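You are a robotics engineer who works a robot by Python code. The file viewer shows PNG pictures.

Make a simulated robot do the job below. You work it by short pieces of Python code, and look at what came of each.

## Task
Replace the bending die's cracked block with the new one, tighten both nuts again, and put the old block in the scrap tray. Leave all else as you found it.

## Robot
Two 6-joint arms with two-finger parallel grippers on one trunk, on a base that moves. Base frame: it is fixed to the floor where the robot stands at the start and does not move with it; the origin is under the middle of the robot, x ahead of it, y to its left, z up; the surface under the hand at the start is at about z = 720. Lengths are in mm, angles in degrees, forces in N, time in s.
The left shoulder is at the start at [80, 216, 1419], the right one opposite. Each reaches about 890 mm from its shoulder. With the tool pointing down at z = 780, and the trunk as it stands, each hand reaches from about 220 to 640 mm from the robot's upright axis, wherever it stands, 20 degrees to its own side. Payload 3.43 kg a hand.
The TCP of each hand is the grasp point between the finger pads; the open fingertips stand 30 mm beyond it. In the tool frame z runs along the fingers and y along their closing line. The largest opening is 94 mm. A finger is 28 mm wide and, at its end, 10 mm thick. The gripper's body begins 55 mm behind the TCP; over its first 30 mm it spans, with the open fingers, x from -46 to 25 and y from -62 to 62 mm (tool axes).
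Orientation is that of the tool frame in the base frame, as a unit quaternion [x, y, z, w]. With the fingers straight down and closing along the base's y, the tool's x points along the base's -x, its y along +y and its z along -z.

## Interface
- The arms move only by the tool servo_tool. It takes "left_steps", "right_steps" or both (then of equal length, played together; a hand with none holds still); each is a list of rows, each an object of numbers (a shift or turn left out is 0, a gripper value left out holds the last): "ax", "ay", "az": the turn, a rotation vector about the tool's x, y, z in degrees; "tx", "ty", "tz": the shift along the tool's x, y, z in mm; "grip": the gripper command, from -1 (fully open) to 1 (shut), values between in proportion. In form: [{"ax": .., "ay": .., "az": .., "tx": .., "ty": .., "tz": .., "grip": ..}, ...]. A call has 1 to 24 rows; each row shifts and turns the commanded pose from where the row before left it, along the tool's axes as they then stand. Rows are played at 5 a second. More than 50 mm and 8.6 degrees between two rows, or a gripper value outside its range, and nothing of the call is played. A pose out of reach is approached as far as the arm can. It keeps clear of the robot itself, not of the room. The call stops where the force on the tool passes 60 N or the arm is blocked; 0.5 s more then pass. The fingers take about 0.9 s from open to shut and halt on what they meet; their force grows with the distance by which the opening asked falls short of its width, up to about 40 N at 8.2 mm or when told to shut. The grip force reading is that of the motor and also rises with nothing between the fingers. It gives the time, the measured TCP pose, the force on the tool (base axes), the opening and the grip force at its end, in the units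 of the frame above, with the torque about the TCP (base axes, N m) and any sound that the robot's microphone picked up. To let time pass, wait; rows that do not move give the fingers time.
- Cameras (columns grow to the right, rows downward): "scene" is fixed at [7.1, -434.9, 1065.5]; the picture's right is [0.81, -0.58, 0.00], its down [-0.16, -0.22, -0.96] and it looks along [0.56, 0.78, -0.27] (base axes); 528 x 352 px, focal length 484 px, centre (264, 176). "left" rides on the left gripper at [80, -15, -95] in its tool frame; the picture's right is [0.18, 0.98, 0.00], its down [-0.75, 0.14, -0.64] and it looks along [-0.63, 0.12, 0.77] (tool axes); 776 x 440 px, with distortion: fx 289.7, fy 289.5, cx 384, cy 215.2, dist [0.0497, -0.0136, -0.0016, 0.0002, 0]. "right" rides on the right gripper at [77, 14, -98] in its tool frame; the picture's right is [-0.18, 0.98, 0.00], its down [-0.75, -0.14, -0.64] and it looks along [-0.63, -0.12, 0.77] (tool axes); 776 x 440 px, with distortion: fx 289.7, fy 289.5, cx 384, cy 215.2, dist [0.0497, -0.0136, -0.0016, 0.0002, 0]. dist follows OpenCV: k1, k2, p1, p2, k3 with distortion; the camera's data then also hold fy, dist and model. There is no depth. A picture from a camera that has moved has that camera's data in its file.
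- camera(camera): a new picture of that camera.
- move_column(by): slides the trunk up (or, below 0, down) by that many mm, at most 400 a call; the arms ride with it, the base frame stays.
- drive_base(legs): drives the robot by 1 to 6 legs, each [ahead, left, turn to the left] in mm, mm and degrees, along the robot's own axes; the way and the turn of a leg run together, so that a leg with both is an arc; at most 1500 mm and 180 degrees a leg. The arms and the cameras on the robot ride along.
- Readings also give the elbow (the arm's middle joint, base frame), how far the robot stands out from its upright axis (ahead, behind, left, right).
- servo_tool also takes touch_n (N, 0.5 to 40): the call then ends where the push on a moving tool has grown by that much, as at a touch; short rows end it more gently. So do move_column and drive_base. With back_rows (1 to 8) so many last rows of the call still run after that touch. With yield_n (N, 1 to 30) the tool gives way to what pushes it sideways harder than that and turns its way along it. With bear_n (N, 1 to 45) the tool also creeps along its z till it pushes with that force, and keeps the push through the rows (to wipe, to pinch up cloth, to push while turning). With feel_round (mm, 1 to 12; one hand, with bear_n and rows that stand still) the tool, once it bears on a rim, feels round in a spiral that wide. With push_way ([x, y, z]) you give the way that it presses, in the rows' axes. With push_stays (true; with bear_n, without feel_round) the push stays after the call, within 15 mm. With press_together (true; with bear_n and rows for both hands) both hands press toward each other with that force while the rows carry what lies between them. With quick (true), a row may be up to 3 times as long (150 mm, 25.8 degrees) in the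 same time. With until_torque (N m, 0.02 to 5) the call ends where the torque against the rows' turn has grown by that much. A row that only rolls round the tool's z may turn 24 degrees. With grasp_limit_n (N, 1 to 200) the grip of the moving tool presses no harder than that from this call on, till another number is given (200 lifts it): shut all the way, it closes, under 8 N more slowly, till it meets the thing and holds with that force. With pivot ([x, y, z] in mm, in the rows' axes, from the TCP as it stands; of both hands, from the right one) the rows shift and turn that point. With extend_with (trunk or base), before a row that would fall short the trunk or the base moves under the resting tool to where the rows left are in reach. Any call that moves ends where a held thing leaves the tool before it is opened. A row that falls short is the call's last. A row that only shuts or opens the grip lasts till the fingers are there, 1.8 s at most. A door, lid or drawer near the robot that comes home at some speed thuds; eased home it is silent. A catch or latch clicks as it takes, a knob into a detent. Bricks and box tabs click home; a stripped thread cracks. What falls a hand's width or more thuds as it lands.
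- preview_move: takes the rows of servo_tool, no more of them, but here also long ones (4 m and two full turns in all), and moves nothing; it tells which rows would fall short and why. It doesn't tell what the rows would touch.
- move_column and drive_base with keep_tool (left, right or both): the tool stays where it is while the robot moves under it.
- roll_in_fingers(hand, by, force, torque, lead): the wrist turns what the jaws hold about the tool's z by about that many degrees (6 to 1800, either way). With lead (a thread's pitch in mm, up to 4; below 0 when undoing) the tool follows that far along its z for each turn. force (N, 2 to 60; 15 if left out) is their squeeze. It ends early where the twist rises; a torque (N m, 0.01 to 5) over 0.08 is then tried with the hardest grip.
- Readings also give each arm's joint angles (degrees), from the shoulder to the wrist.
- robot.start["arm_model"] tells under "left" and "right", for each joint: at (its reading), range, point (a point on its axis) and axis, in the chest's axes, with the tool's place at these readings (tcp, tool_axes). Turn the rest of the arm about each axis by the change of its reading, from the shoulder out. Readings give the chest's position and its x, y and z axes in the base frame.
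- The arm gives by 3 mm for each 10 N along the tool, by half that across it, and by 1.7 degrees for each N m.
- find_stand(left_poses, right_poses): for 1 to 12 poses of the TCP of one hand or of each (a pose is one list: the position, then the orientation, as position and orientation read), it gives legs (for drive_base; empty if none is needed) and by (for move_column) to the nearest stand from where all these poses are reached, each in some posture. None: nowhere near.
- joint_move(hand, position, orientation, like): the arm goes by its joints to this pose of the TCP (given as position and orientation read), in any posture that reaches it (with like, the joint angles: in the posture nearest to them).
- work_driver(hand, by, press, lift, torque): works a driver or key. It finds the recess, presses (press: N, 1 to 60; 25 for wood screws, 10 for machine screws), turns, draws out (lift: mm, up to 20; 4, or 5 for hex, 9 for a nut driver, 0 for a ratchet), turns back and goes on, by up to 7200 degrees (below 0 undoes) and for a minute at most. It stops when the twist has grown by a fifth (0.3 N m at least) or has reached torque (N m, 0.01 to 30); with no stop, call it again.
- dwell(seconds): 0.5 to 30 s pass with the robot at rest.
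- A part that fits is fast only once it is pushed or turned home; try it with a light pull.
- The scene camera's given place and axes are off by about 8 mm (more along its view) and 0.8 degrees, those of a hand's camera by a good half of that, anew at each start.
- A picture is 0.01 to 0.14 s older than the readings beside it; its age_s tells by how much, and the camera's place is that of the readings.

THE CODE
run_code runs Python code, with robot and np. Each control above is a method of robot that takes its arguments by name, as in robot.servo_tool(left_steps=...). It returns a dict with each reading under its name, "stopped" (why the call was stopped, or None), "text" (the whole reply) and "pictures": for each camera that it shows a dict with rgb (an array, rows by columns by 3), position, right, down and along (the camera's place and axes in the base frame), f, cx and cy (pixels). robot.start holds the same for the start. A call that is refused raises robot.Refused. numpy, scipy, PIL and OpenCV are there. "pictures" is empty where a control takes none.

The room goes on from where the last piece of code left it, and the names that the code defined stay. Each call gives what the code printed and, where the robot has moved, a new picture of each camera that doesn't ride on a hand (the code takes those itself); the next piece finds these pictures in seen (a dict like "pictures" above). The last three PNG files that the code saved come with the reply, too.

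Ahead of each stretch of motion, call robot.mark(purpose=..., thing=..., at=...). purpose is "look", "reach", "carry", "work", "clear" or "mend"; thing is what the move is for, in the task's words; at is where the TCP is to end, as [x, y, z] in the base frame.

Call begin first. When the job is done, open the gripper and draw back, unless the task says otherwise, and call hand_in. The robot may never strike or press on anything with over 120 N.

Request:
begin()

```text
The code runs in /workdir/runs/start0.
time_s: 0.0
left_position: [518.4, 327.0, 968.6]
left_orientation: [-0.001, 1.0, 0.0, 0.0]
left_force: [0.4, -0.6, -0.6]
left_ft_torque: [-0.01, -0.01, -0.01]
left_gripper_width: 94.1
left_grip_force: 0.0
left_joint angles: [14.3, 17.6, 0.0, 95.3, 0.0, -112.9, -14.3]
left_elbow: [222.4, 249.5, 1082.6]
right_position: [457.0, -58.4, 904.1]
right_orientation: [0.0, 1.0, 0.0, 0.0]
right_force: [0.2, 0.2, 0.0]
right_ft_torque: [0.01, 0.02, -0.02]
right_gripper_width: 94.0
right_grip_force: 0.0
right_joint angles: [-22.8, 8.8, 0.0, 95.8, 0.0, -104.6, 22.8]
right_elbow: [166.6, -180.8, 1065.2]
trunk travel left (down, up): [-750.0, 90.0]
robot x, y, heading: [1.5, -0.1, 0.1]
stands out: [565.0, 332.0, 389.0, 307.0]
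chest position: [-0.1, 0.7, 1418.0]
chest axes: [[1.0, 0.0, -0.0002], [0.0, 1.0, -0.0001], [0.0002, 0.0001, 1.0]]
at 0 s; pictures: scene
```

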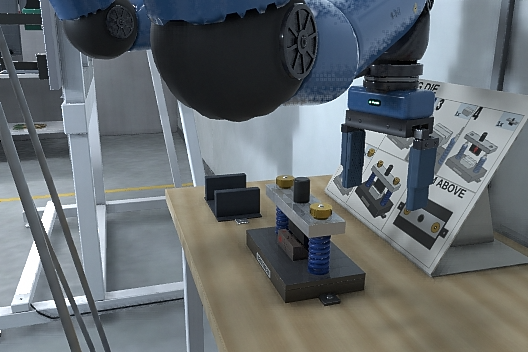

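```python
from PIL import Image
import json
print(robot.start.keys())
print(robot.start['text'])
def save(p,name,scale=1,box=None):
    im=Image.fromarray(p['rgb'])
    if box: im=im.crop(box)
    if scale!=1: im=im.resize((int(im.width*scale),int(im.height*scale)),Image.LANCZOS)
    im.save(name)
L=robot.camera(camera='left'); R=robot.camera(camera='right'); S=robot.camera(camera='scene')
for k,v in (('left',L),('right',R),('scene',S)):
    p=v['pictures'][k]
    print({a:b for a,b in p.items() if a!='rgb'})
pl=L['pictures']['left'];pr=R['pictures']['right'];ps=S['pictures']['scene']
save(pl,'l.png',2);save(pr,'r.png',2);save(ps,'s.png',3)
print(robot.start['arm_model'])
```

```text
dict_keys(['stopped', 'text', 'time_s', 'left_position', 'left_orientation', 'left_force', 'left_ft_torque', 'left_gripper_width', 'left_grip_force', 'left_joint angles', 'left_elbow', 'right_position', 'right_orientation', 'right_force', 'right_ft_torque', 'right_gripper_width', 'right_grip_force', 'right_joint angles', 'right_elbow', 'trunk travel left (down, up)', 'robot x, y, heading', 'stands out', 'chest position', 'chest axes', 'pictures', 'arm_model'])
time_s: 0.0
left_position: [518.4, 327.0, 968.6]
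left_orientation: [-0.001, 1.0, 0.0, 0.0]
left_force: [0.4, -0.6, -0.6]
left_ft_torque: [-0.01, -0.01, -0.01]
left_gripper_width: 94.1
left_grip_force: 0.0
left_joint angles: [14.3, 17.6, 0.0, 95.3, 0.0, -112.9, -14.3]
left_elbow: [222.4, 249.5, 1082.6]
right_position: [457.0, -58.4, 904.1]
right_orientation: [0.0, 1.0, 0.0, 0.0]
right_force: [0.2, 0.2, 0.0]
right_ft_torque: [0.01, 0.02, -0.02]
right_gripper_width: 94.0
right_grip_force: 0.0
right_joint angles: [-22.8, 8.8, 0.0, 95.8, 0.0, -104.6, 22.8]
right_elbow: [166.6, -180.8, 1065.2]
trunk travel left (down, up): [-750.0, 90.0]
robot x, y, heading: [1.5, -0.1, 0.1]
stands out: [565.0, 332.0, 389.0, 307.0]
chest position: [-0.1, 0.7, 1418.0]
chest axes: [[1.0, 0.0, -0.0002], [0.0, 1.0, -0.0001], [0.0002, 0.0001, 1.0]]
{'position': array([ 436.6,  312.3, 1064.1]), 'right': array([-1.849e-01,  9.827e-01,  3.000e-04]), 'down': array([0.7532, 0.1416, 0.6425]), 'along': array([ 0.6313,  0.1191, -0.7663]), 'f': 289.7, 'cx': 384.0, 'cy': 215.2, 'fy': 289.5, 'dist': array([ 0.0497, -0.0136, -0.0016,  0.0002,  0.    ]), 'model': 'radial', 'age_s': 0.021}
{'position': array([ 381.3,  -41.8, 1003.1]), 'right': array([1.838e-01, 9.829e-01, 7.000e-04]), 'down': array([ 0.7536, -0.1413,  0.6419]), 'along': array([ 0.6311, -0.1174, -0.7668]), 'f': 289.7, 'cx': 384.0, 'cy': 215.2, 'fy': 289.5, 'dist': array([ 0.0497, -0.0136, -0.0016,  0.0002,  0.    ]), 'model': 'radial', 'age_s': 0.017}
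{'position': array([   7.1, -434.9, 1065.5]), 'right': array([ 0.8134, -0.5817,  0.    ]), 'down': array([-0.1579, -0.2208, -0.9625]), 'along': array([ 0.5598,  0.7829, -0.2714]), 'f': 483.6, 'cx': 264.0, 'cy': 176.0, 'age_s': 0.042}
{'left': {'at': [14.31, 17.64, 0.0, 95.27, 0.0, -112.9, -14.31], 'range': [[-107.0, 107.0], [-66.0, 124.0], [0.0, 0.0], [2.0, 147.0], [-164.0, 164.0], [-115.0, 115.0], [-172.0, 172.0]], 'point': [[79.7, 215.5, 102.1], [79.7, 215.6, 0.2], [111.6, 223.7, -103.4], [220.4, 251.4, -333.9], [325.0, 278.1, -328.4], [517.7, 327.3, -244.3], [517.8, 327.3, -314.3]], 'axis': [[-0.0002, -0.0001, 1.0], [0.2472, -0.969, 0.0], [0.0, 0.0, 0.0], [0.2472, -0.969, 0.0], [-0.8925, -0.2276, -0.3894], [0.2472, -0.969, 0.0], [-0.0003, -0.0001, 1.0]], 'slides': [False, False, False, False, False, False, False], 'tcp': [517.8, 327.3, -449.3], 'tool_axes': [[-1.0, 0.0, -0.0003], [0.0, 1.0, 0.0001], [0.0003, 0.0001, -1.0]]}, 'right': {'at': [-22.8, 8.81, 0.0, 95.81, 0.0, -104.63, 22.82], 'range': [[-107.0, 107.0], [-66.0, 124.0], [0.0, 0.0], [2.0, 147.0], [-164.0, 164.0], [-115.0, 115.0], [-172.0, 172.0]], 'point': [[79.7, -215.7, 102.1], [79.7, -215.7, 0.2], [95.1, -209.2, -107.2], [164.7, -180.0, -352.3], [264.0, -138.3, -362.4], [456.6, -57.3, -307.8], [456.6, -57.3, -377.8]], 'axis': [[0.0002, 0.0001, -1.0], [0.3875, -0.9219, 0.0], [0.0, 0.0, 0.0], [0.3875, -0.9219, 0.0], [0.892, 0.3749, 0.2527], [0.3875, -0.9219, 0.0], [0.0002, 0.0001, -1.0]], 'slides': [False, False, False, False, False, False, False], 'tcp': [456.6, -57.3, -512.8], 'tool_axes': [[-1.0, 0.0004, -0.0002], [0.0004, 1.0, 0.0001], [0.0002, 0.0001, -1.0]]}}
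at 0 s; pictures: l.png, r.png, s.png
```

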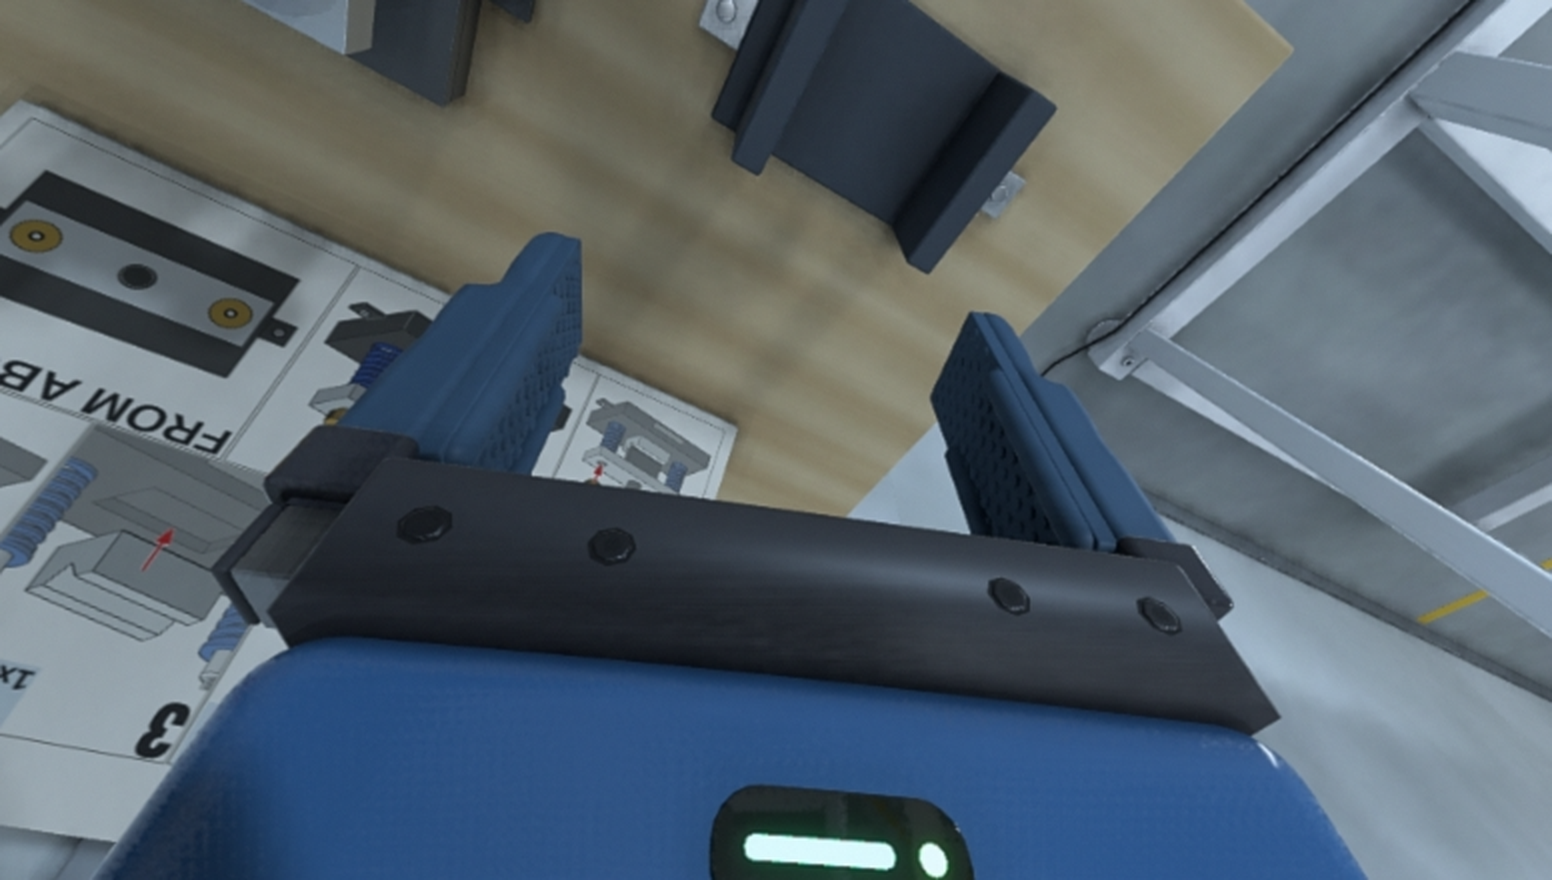

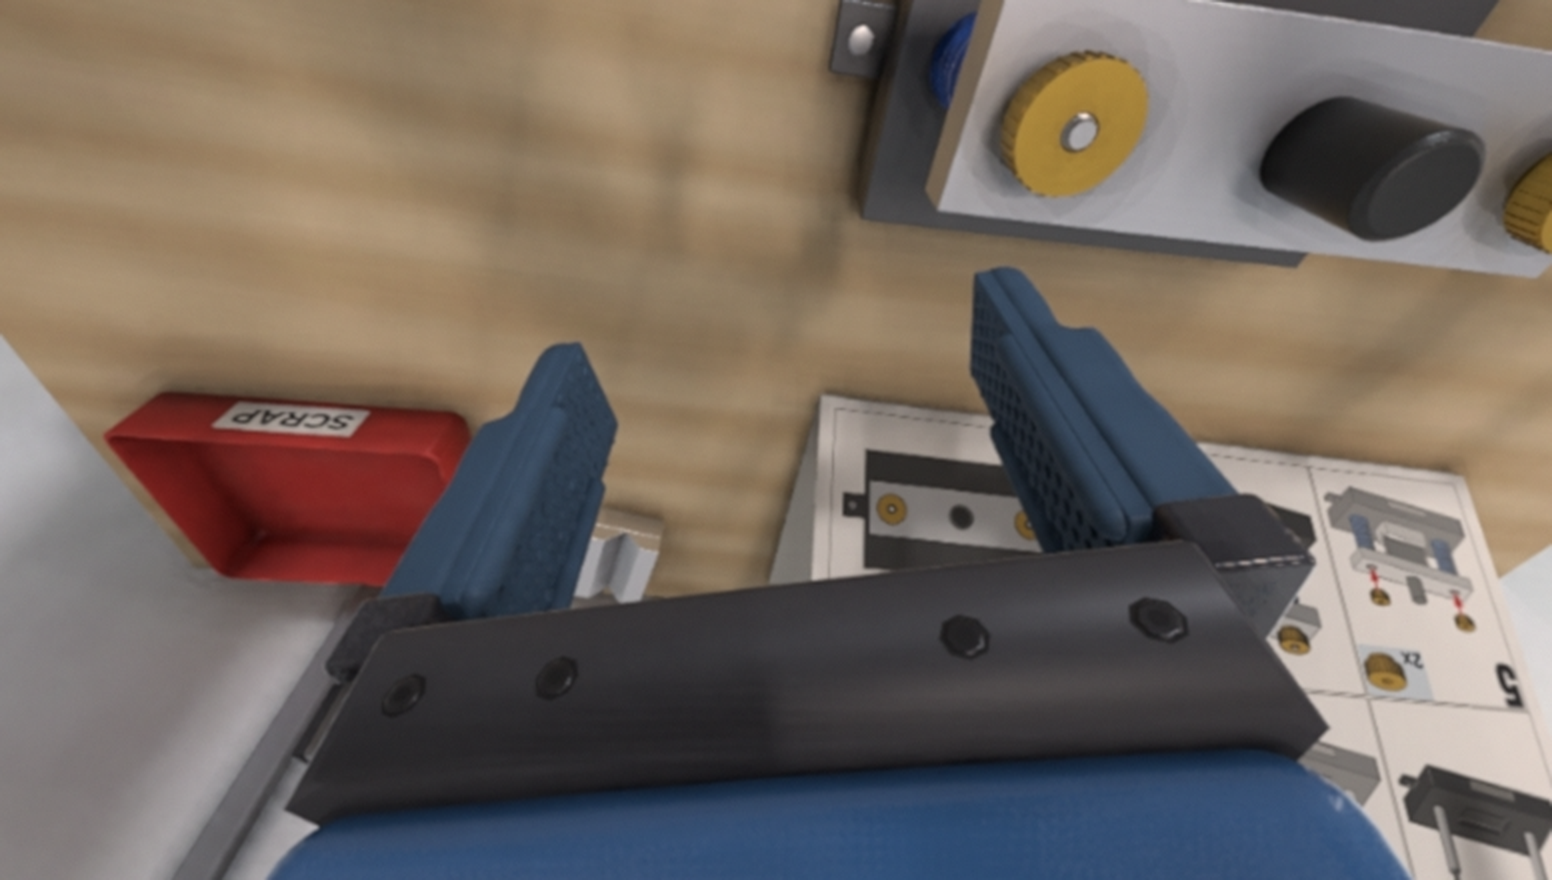

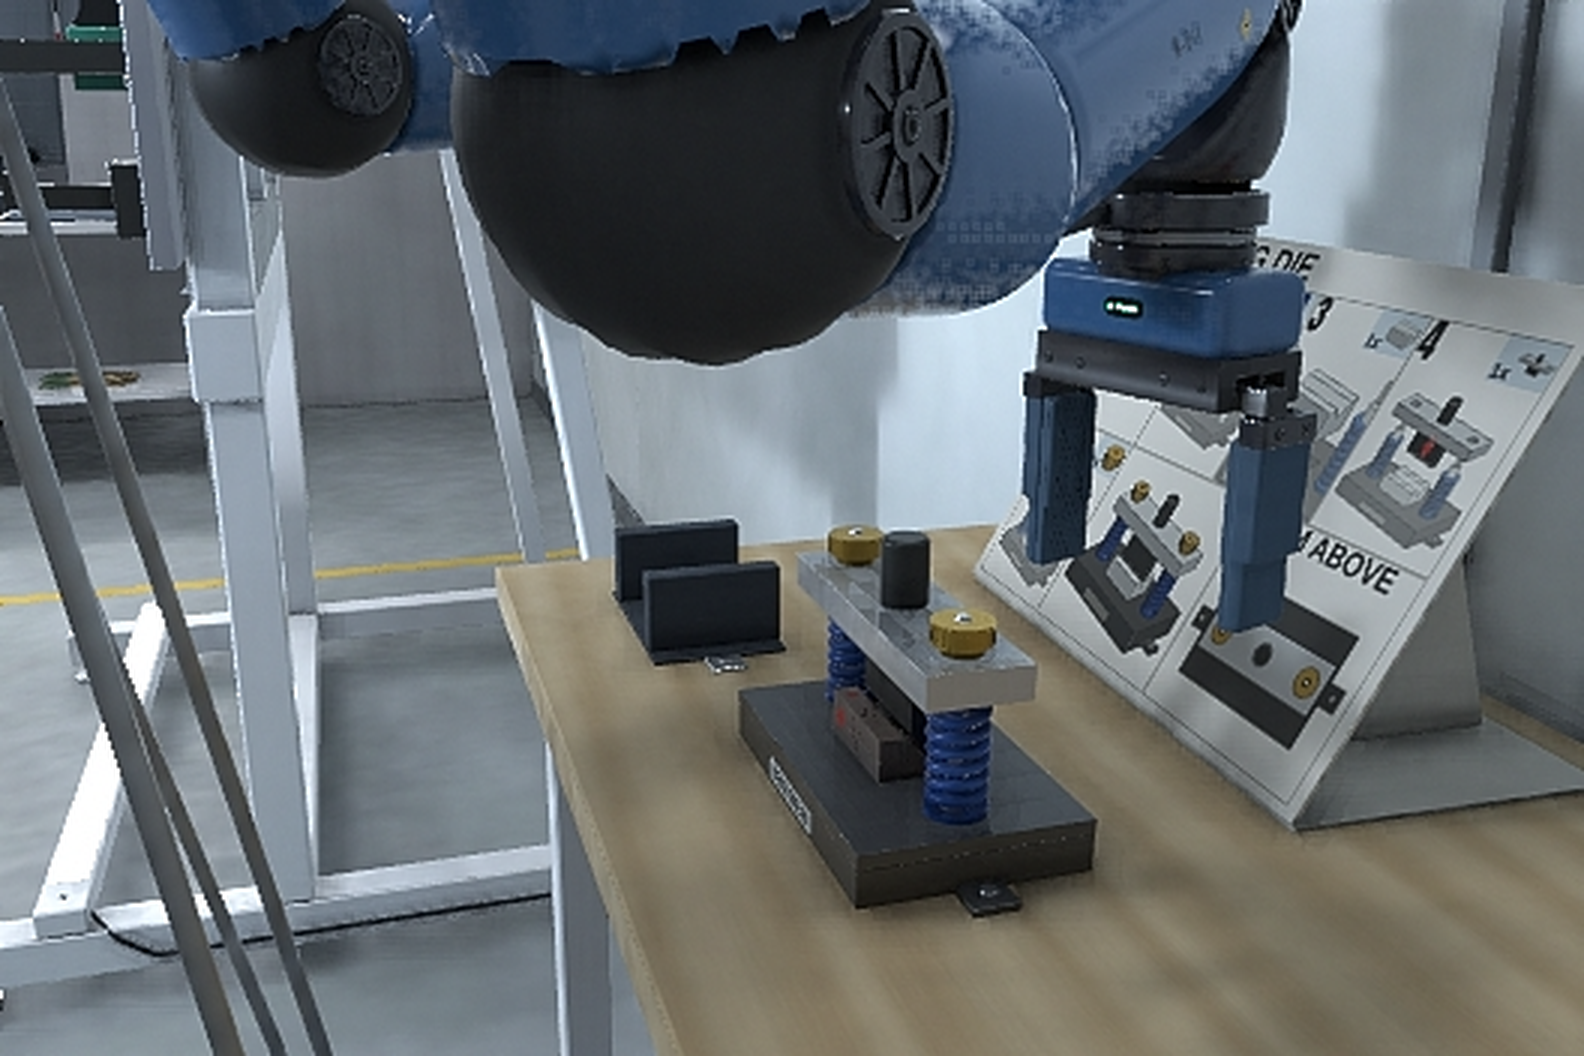

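```python
import cv2
from scipy.spatial.transform import Rotation as Rot
def ray(p,u,v):
    f=p['f'];fy=p.get('fy',f)
    if 'dist' in p and p['dist'] is not None:
        K=np.array([[f,0,p['cx']],[0,fy,p['cy']],[0,0,1]])
        x,y=cv2.undistortPoints(np.array([[[u,v]]],float),K,np.array(p['dist'],float))[0,0]
    else:
        x=(u-p['cx'])/f;y=(v-p['cy'])/fy
    d=np.array(p['right'])*x+np.array(p['down'])*y+np.array(p['along'])
    return np.array(p['position'],float),d/np.linalg.norm(d)
def onz(p,u,v,z):
    o,d=ray(p,u,v);return o+d*(z-o[2])/d[2]
def proj(p,X):
    X=np.atleast_2d(np.array(X,float))-np.array(p['position'])
    c=np.stack([X@np.array(p['right']),X@np.array(p['down']),X@np.array(p['along'])],1)
    f=p['f'];fy=p.get('fy',f)
    x=c[:,0]/c[:,2];y=c[:,1]/c[:,2]
    if 'dist' in p and p['dist'] is not None:
        k1,k2,p1,p2,k3=p['dist'];r2=x*x+y*y
        s=1+k1*r2+k2*r2*r2+k3*r2**3
        x,y=x*s+2*p1*x*y+p2*(r2+2*x*x),y*s+p1*(r2+2*y*y)+2*p2*x*y
    return np.stack([f*x+p['cx'],fy*y+p['cy']],1)
def tri(*obs):
    A=np.zeros((3,3));b=np.zeros(3)
    rs=[ray(*o) for o in obs]
    for o,d in rs:
        M=np.eye(3)-np.outer(d,d);A+=M;b+=M@o
    X=np.linalg.solve(A,b)
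    return X.round(1),[round(float(np.linalg.norm(np.cross(X-o,d))),1) for o,d in rs]
from PIL import ImageDraw
def crop(p,name,box,scale,grid=20,flip=False,pts=None):
    im=Image.fromarray(p['rgb']).crop(box)
    im=im.resize((int(im.width*scale),int(im.height*scale)),Image.BICUBIC)
    d=ImageDraw.Draw(im)
    if grid:
        for u in range((box[0]//grid+1)*grid,box[2],grid):
            X=(u+0.5-box[0])*scale; d.line([(X,0),(X,8)],fill=(255,255,0));d.text((X+2,8),str(u),fill=(255,255,0))
        for v in range((box[1]//grid+1)*grid,box[3],grid):
            Y=(v+0.5-box[1])*scale; d.line([(0,Y),(8,Y)],fill=(255,255,0));d.text((10,Y-4),str(v),fill=(255,255,0))
    if pts is not None:
        for u,v in pts:
            X=(u+0.5-box[0])*scale;Y=(v+0.5-box[1])*scale
            d.ellipse([X-2,Y-2,X+2,Y+2],fill=(255,0,255))
    if flip: im=im.rotate(180)
    im.save(name)
crop(ps,'a.png',(190,160,390,320),7)
crop(ps,'b.png',(320,70,528,290),6)
crop(pl,'c.png',(0,40,400,440),3,grid=0,flip=True)
print(tri((ps,963/3,619/3),(pr,1080/2,131/2)))
print(tri((ps,905/3,540/3),(pr,1422/2,183/2)))
```

```text
(array([431. ,  25.2, 847.7]), [0.2, 0.2])
(array([451.4,  91.5, 865.9]), [0.5, 0.5])
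at 0 s; pictures: a.png, b.png, c.png
```

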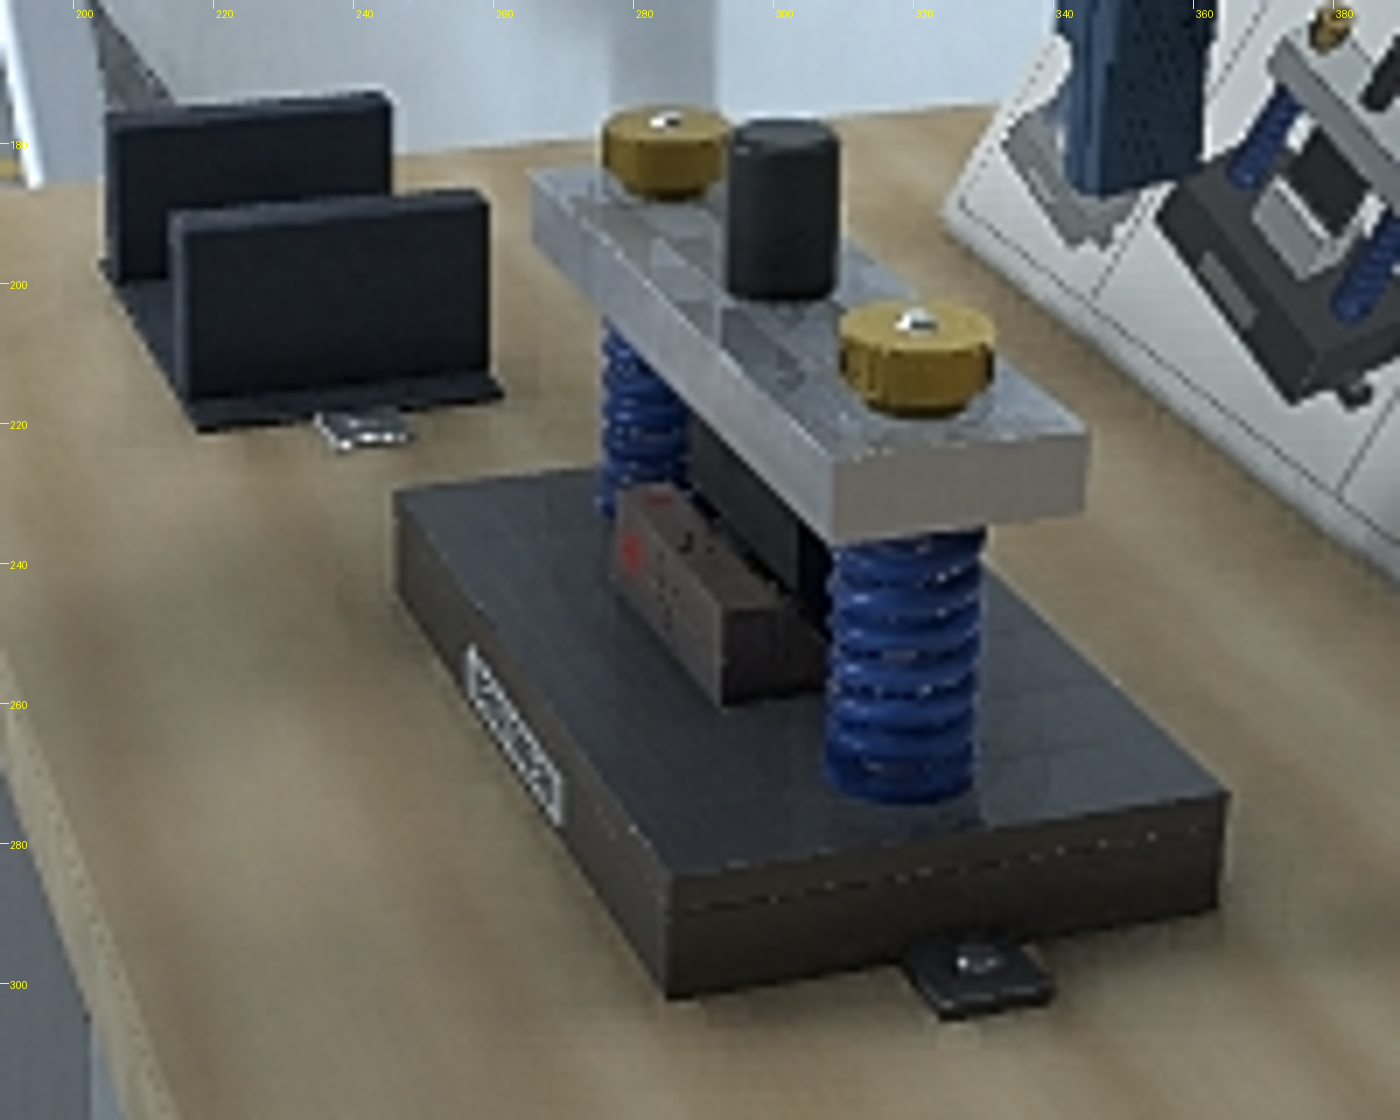

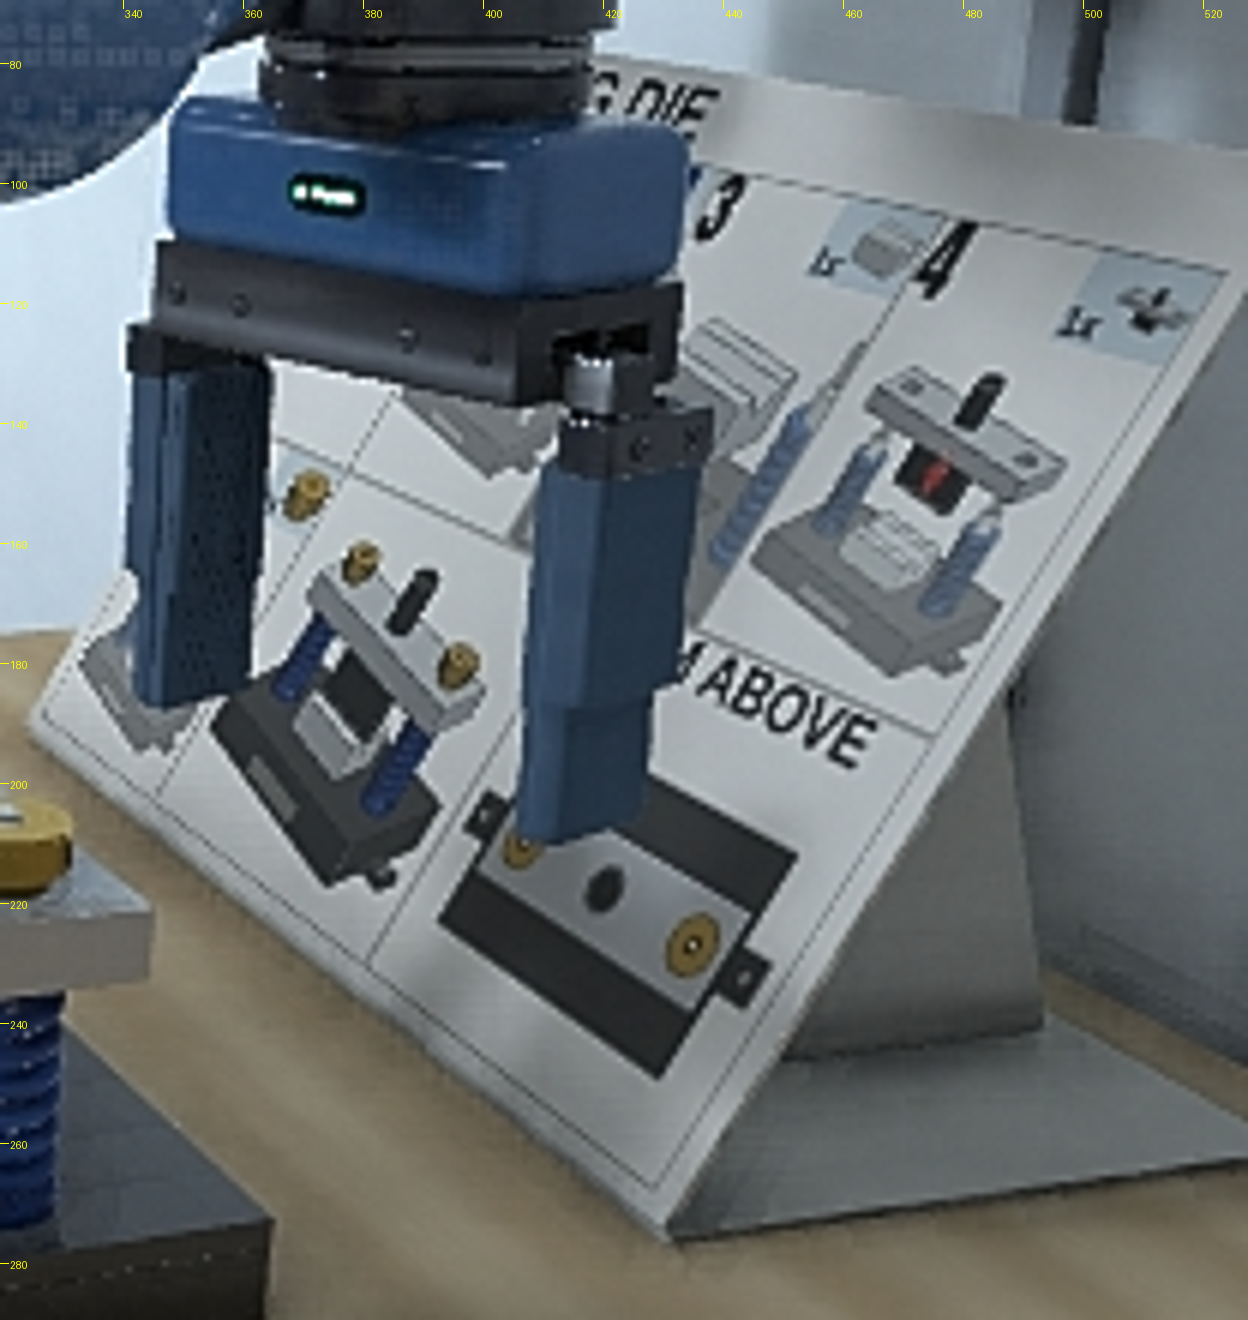

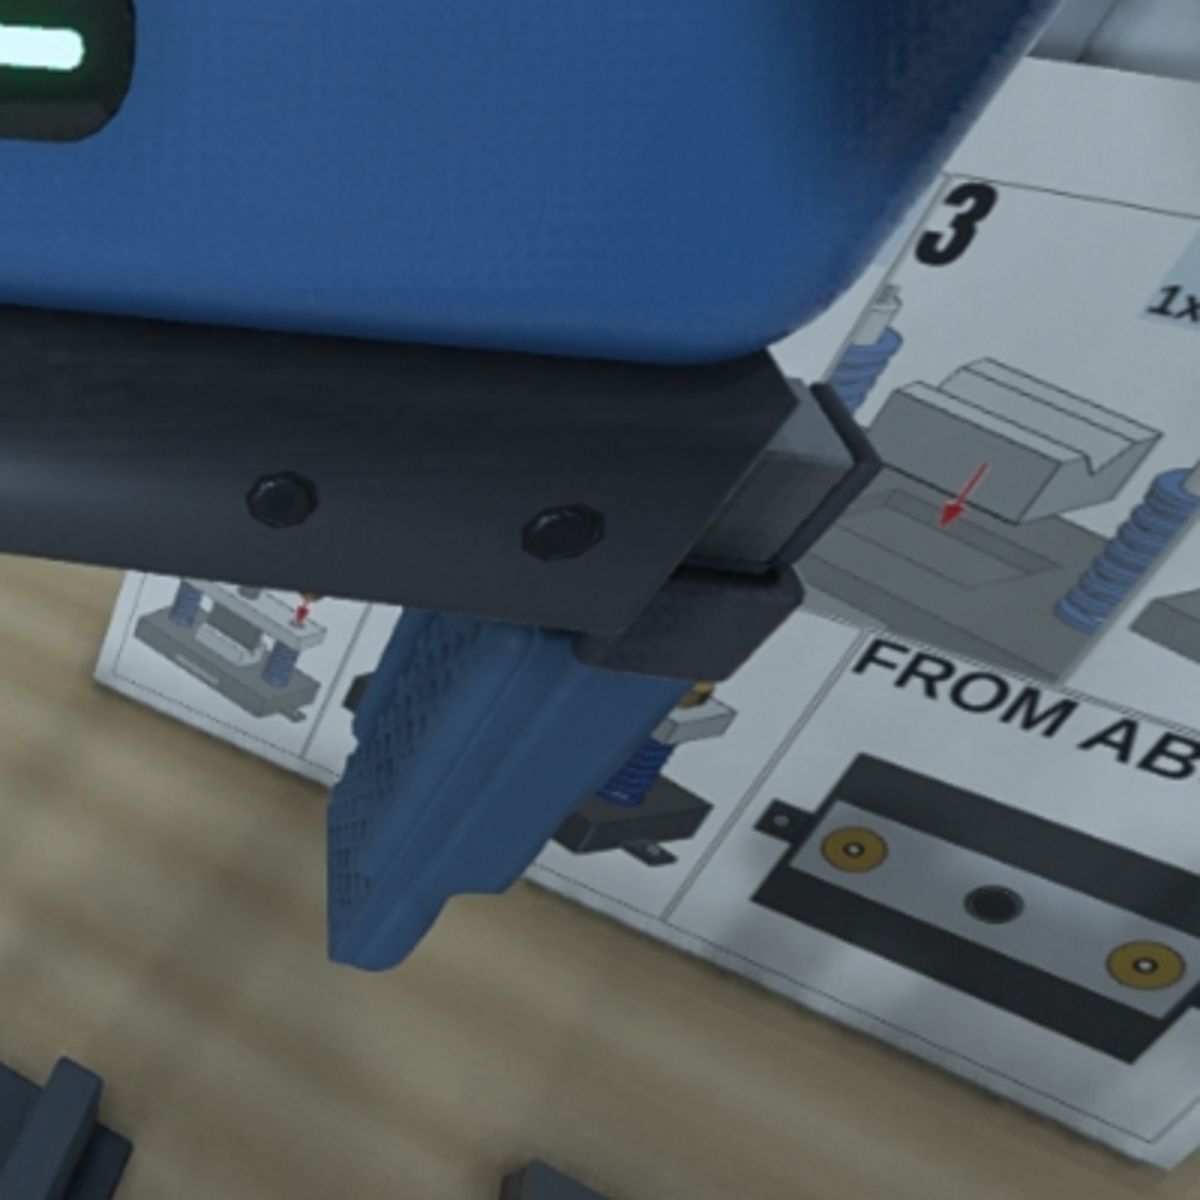

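```python
def ortho(p,z,xr,yr,res=0.5,name=None,grid=20):
    # image up = +x, image right = -y
    xs=np.arange(xr[1],xr[0],-res);ys=np.arange(yr[1],yr[0],-res)
    X,Y=np.meshgrid(xs,ys,indexing='ij')
    P=np.stack([X.ravel(),Y.ravel(),np.full(X.size,z)],1)
    uv=proj(p,P).astype(np.float32)
    dep=(P-np.array(p['position']))@np.array(p['along'])
    uv[dep<10]=-100
    im=cv2.remap(p['rgb'],uv[:,0].reshape(X.shape),uv[:,1].reshape(X.shape),cv2.INTER_CUBIC)
    im=Image.fromarray(im);d=ImageDraw.Draw(im,'RGBA')
    if grid:
        for x in range(int(np.ceil(xr[0]/grid))*grid,int(xr[1])+1,grid):
            r=(xr[1]-x)/res;d.line([(0,r),(im.width,r)],fill=(255,255,0,60));d.text((2,r),str(x),fill=(255,255,0,255))
        for y in range(int(np.ceil(yr[0]/grid))*grid,int(yr[1])+1,grid):
            c=(yr[1]-y)/res;d.line([(c,0),(c,im.height)],fill=(255,255,0,60));d.text((c+2,2),str(y),fill=(255,255,0,255))
    if name: im.save(name)
    return im
ortho(pr,720,(300,800),(-480,300),0.55,'a.png')
ortho(pl,720,(300,800),(-100,600),0.5,'b.png')
ortho(ps,720,(300,800),(-200,600),0.55,'c.png')
def sc(x,y): return (190+x/7-0.5,160+y/7-0.5)
print('base bottom',onz(ps,*sc(668,998),720),onz(ps,*sc(1218,908),720),onz(ps,*sc(395,592),720))
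print('base corner top',tri((ps,*sc(1228,792)),(pr,862/2,218/2)))
print('plate corner top',tri((ps,*sc(1088,432)),(pr,940/2,209/2)))
print('plate corner bot',tri((ps,*sc(1084,513)),(pr,926/2,190/2)))
```

```text
base bottom [373.44974396  28.2414965  720.        ] [487.16279344  -9.5528581  720.        ] [437.76654224 221.96020368 720.        ]
base corner top (array([478. , -18.7, 752.8]), [0.2, 0.2])
plate corner top (array([449.5,  -3.4, 830.9]), [0.2, 0.2])
plate corner bot (array([449.1,  -4. , 814.5]), [0.4, 0.4])
at 0 s; pictures: a.png, b.png, c.png
```

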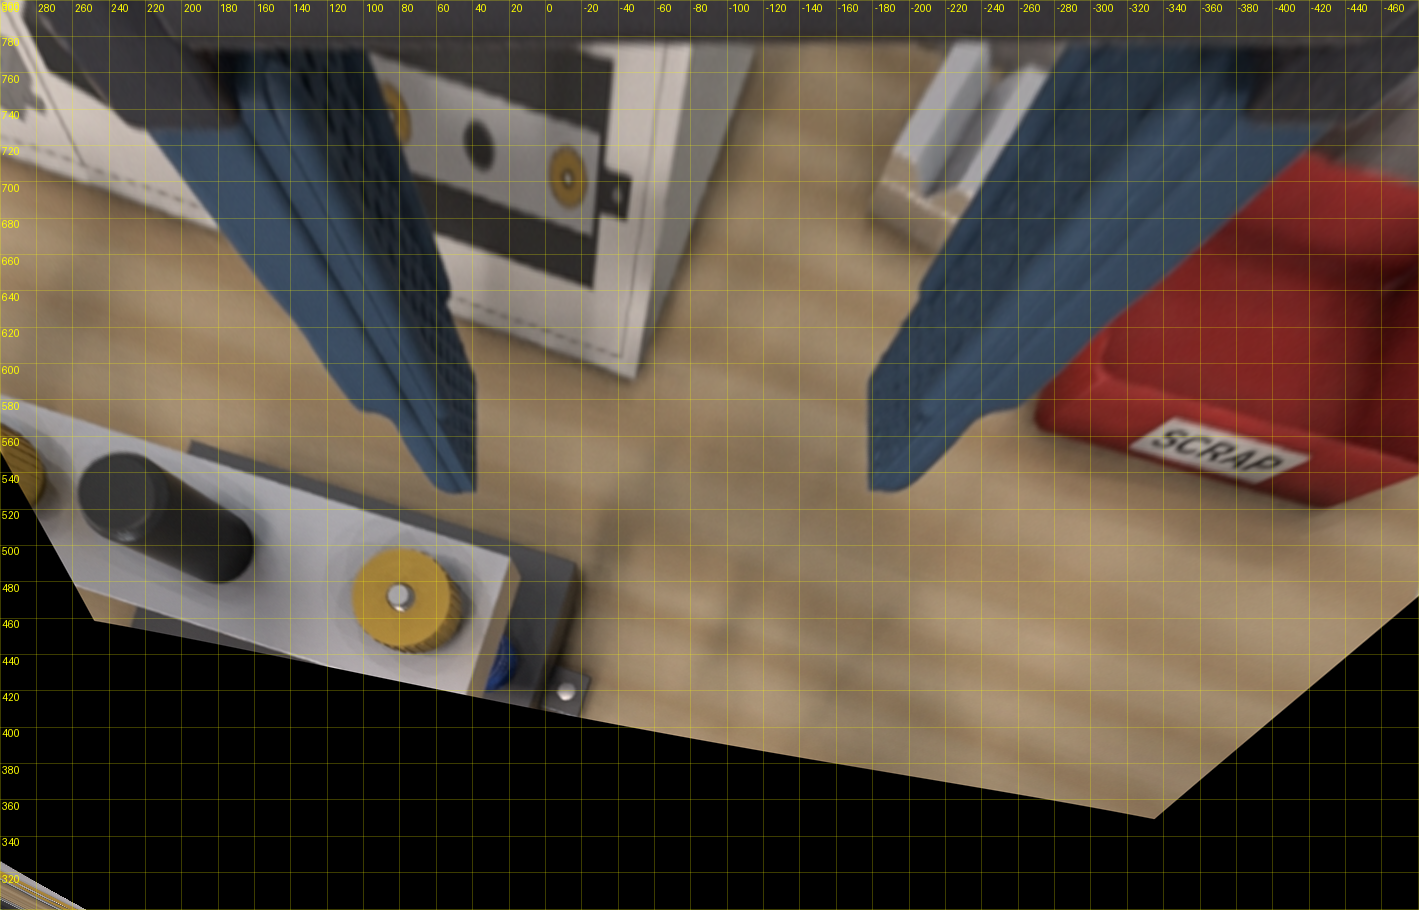

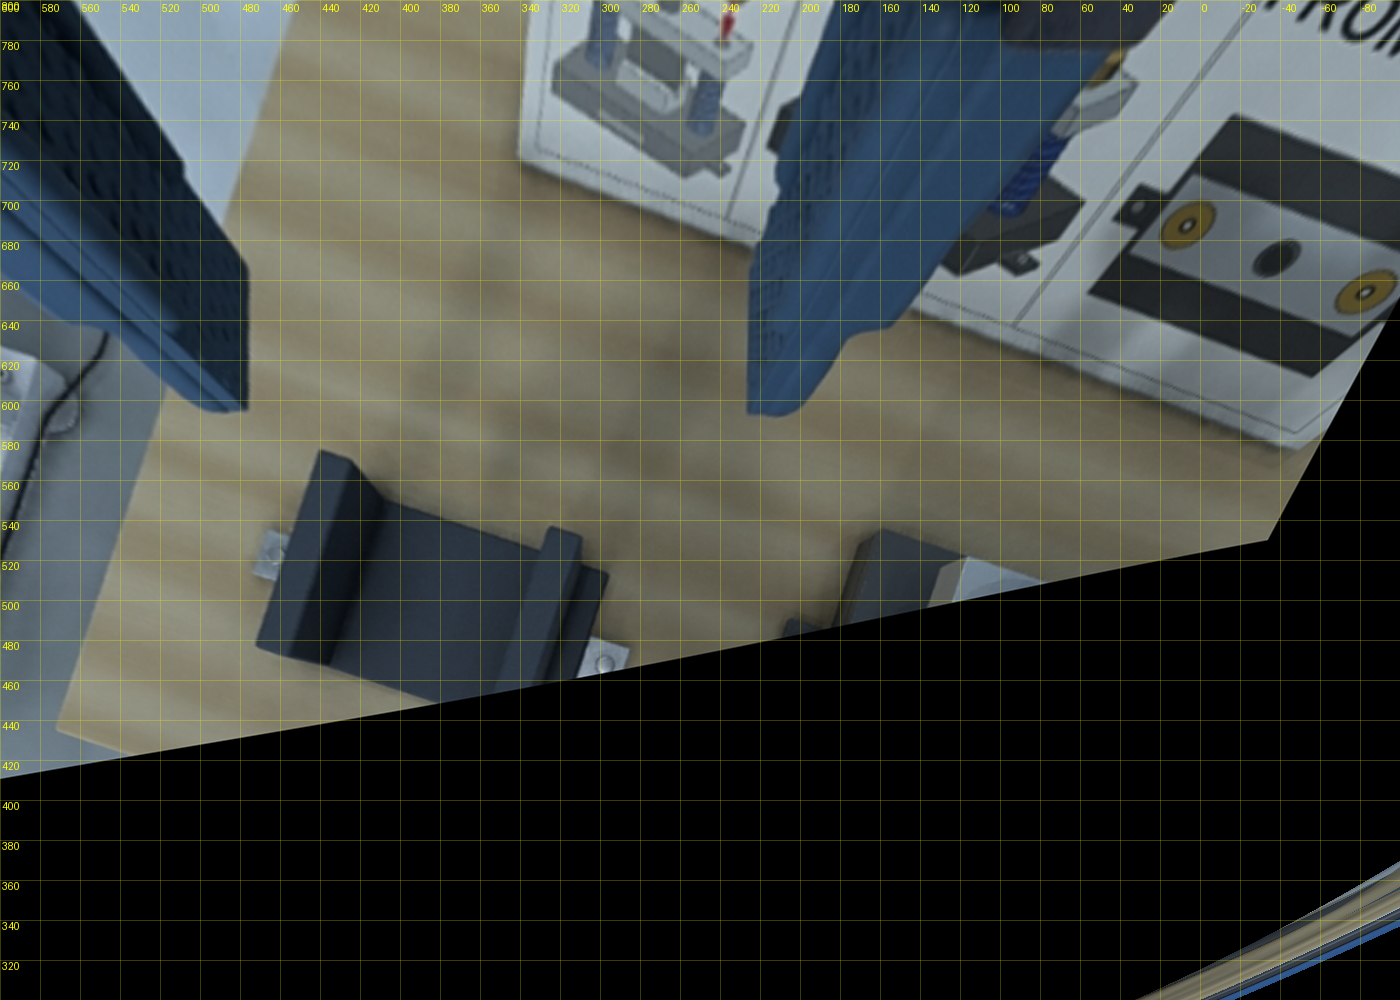

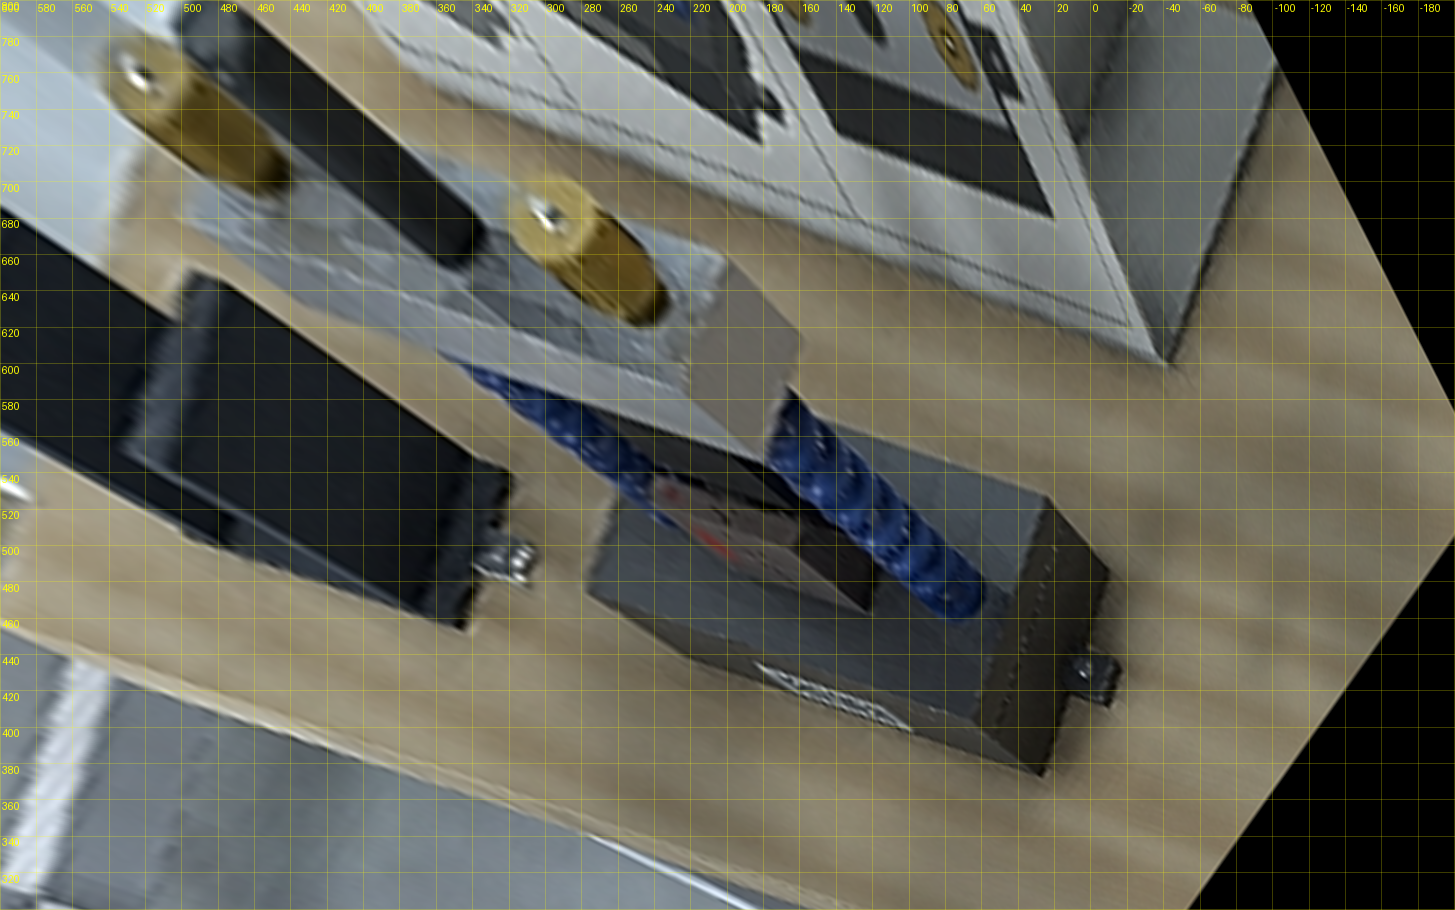

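```python
print(R['text']);print(L['text'])
def qR(q): return Rot.from_quat(q).as_matrix()
def down(yaw):  # tool pointing down; yaw 0 = [0,1,0,0]
    return Rot.from_euler('z',yaw,degrees=True).as_matrix()@np.diag([-1.,1,-1])
def quat(M): return Rot.from_matrix(M).as_quat().round(5).tolist()
for nm,P,yaw in (('newblock',[703,-216,756],-27),('tray',[600,-350,770],-18)):
    r=robot.find_stand(right_poses=[P+quat(down(yaw))]);print(nm,r['text'])
r=robot.find_stand(right_poses=[[703,-216,756]+quat(down(-27)),[600,-350,770]+quat(down(-18)),[430,25,900]+quat(down(0)),[451,91,786]+quat(down(72)),[451,91,890]+quat(down(72))],left_poses=[[473,158,900]+quat(down(0)),[451,91,940]+quat(down(-18))]);print(r['text'])
nv=np.array([np.cos(np.radians(-18)),np.sin(np.radians(-18)),0]);uv_=np.array([-nv[1],nv[0],0])
for nm,(u,v) in dict(e1=(0,167),e2=(100,282),back=(186,294)).items():
    X=onz(pr,u,v,720);print(nm,X.round(),X@nv,X@uv_)
crop(pr,'a.png',(30,170,420,330),4,flip=True,grid=0)
crop(pr,'b.png',(400,0,776,160),4)
crop(pr,'c.png',(560,200,776,440),5,flip=True,grid=0)
```

```text
taken
taken
newblock legs: [[75.0, 0.0, 0.0], [0.0, 0.0, 15.0]]
by: -200.0
tray legs: [[75.0, 0.0, 0.0]]
by: -200.0
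legs: None
by: None
e1 [ 472. -479.  720.] 597.5156450683505 -309.9761614906592
e2 [ 666. -533.  720.] 797.8033123790374 -301.1835201550377
back [ 719. -428.  720.] 815.745463179818 -185.31582403852227
at 0 s; pictures: scene, a.png, b.png, c.png
```

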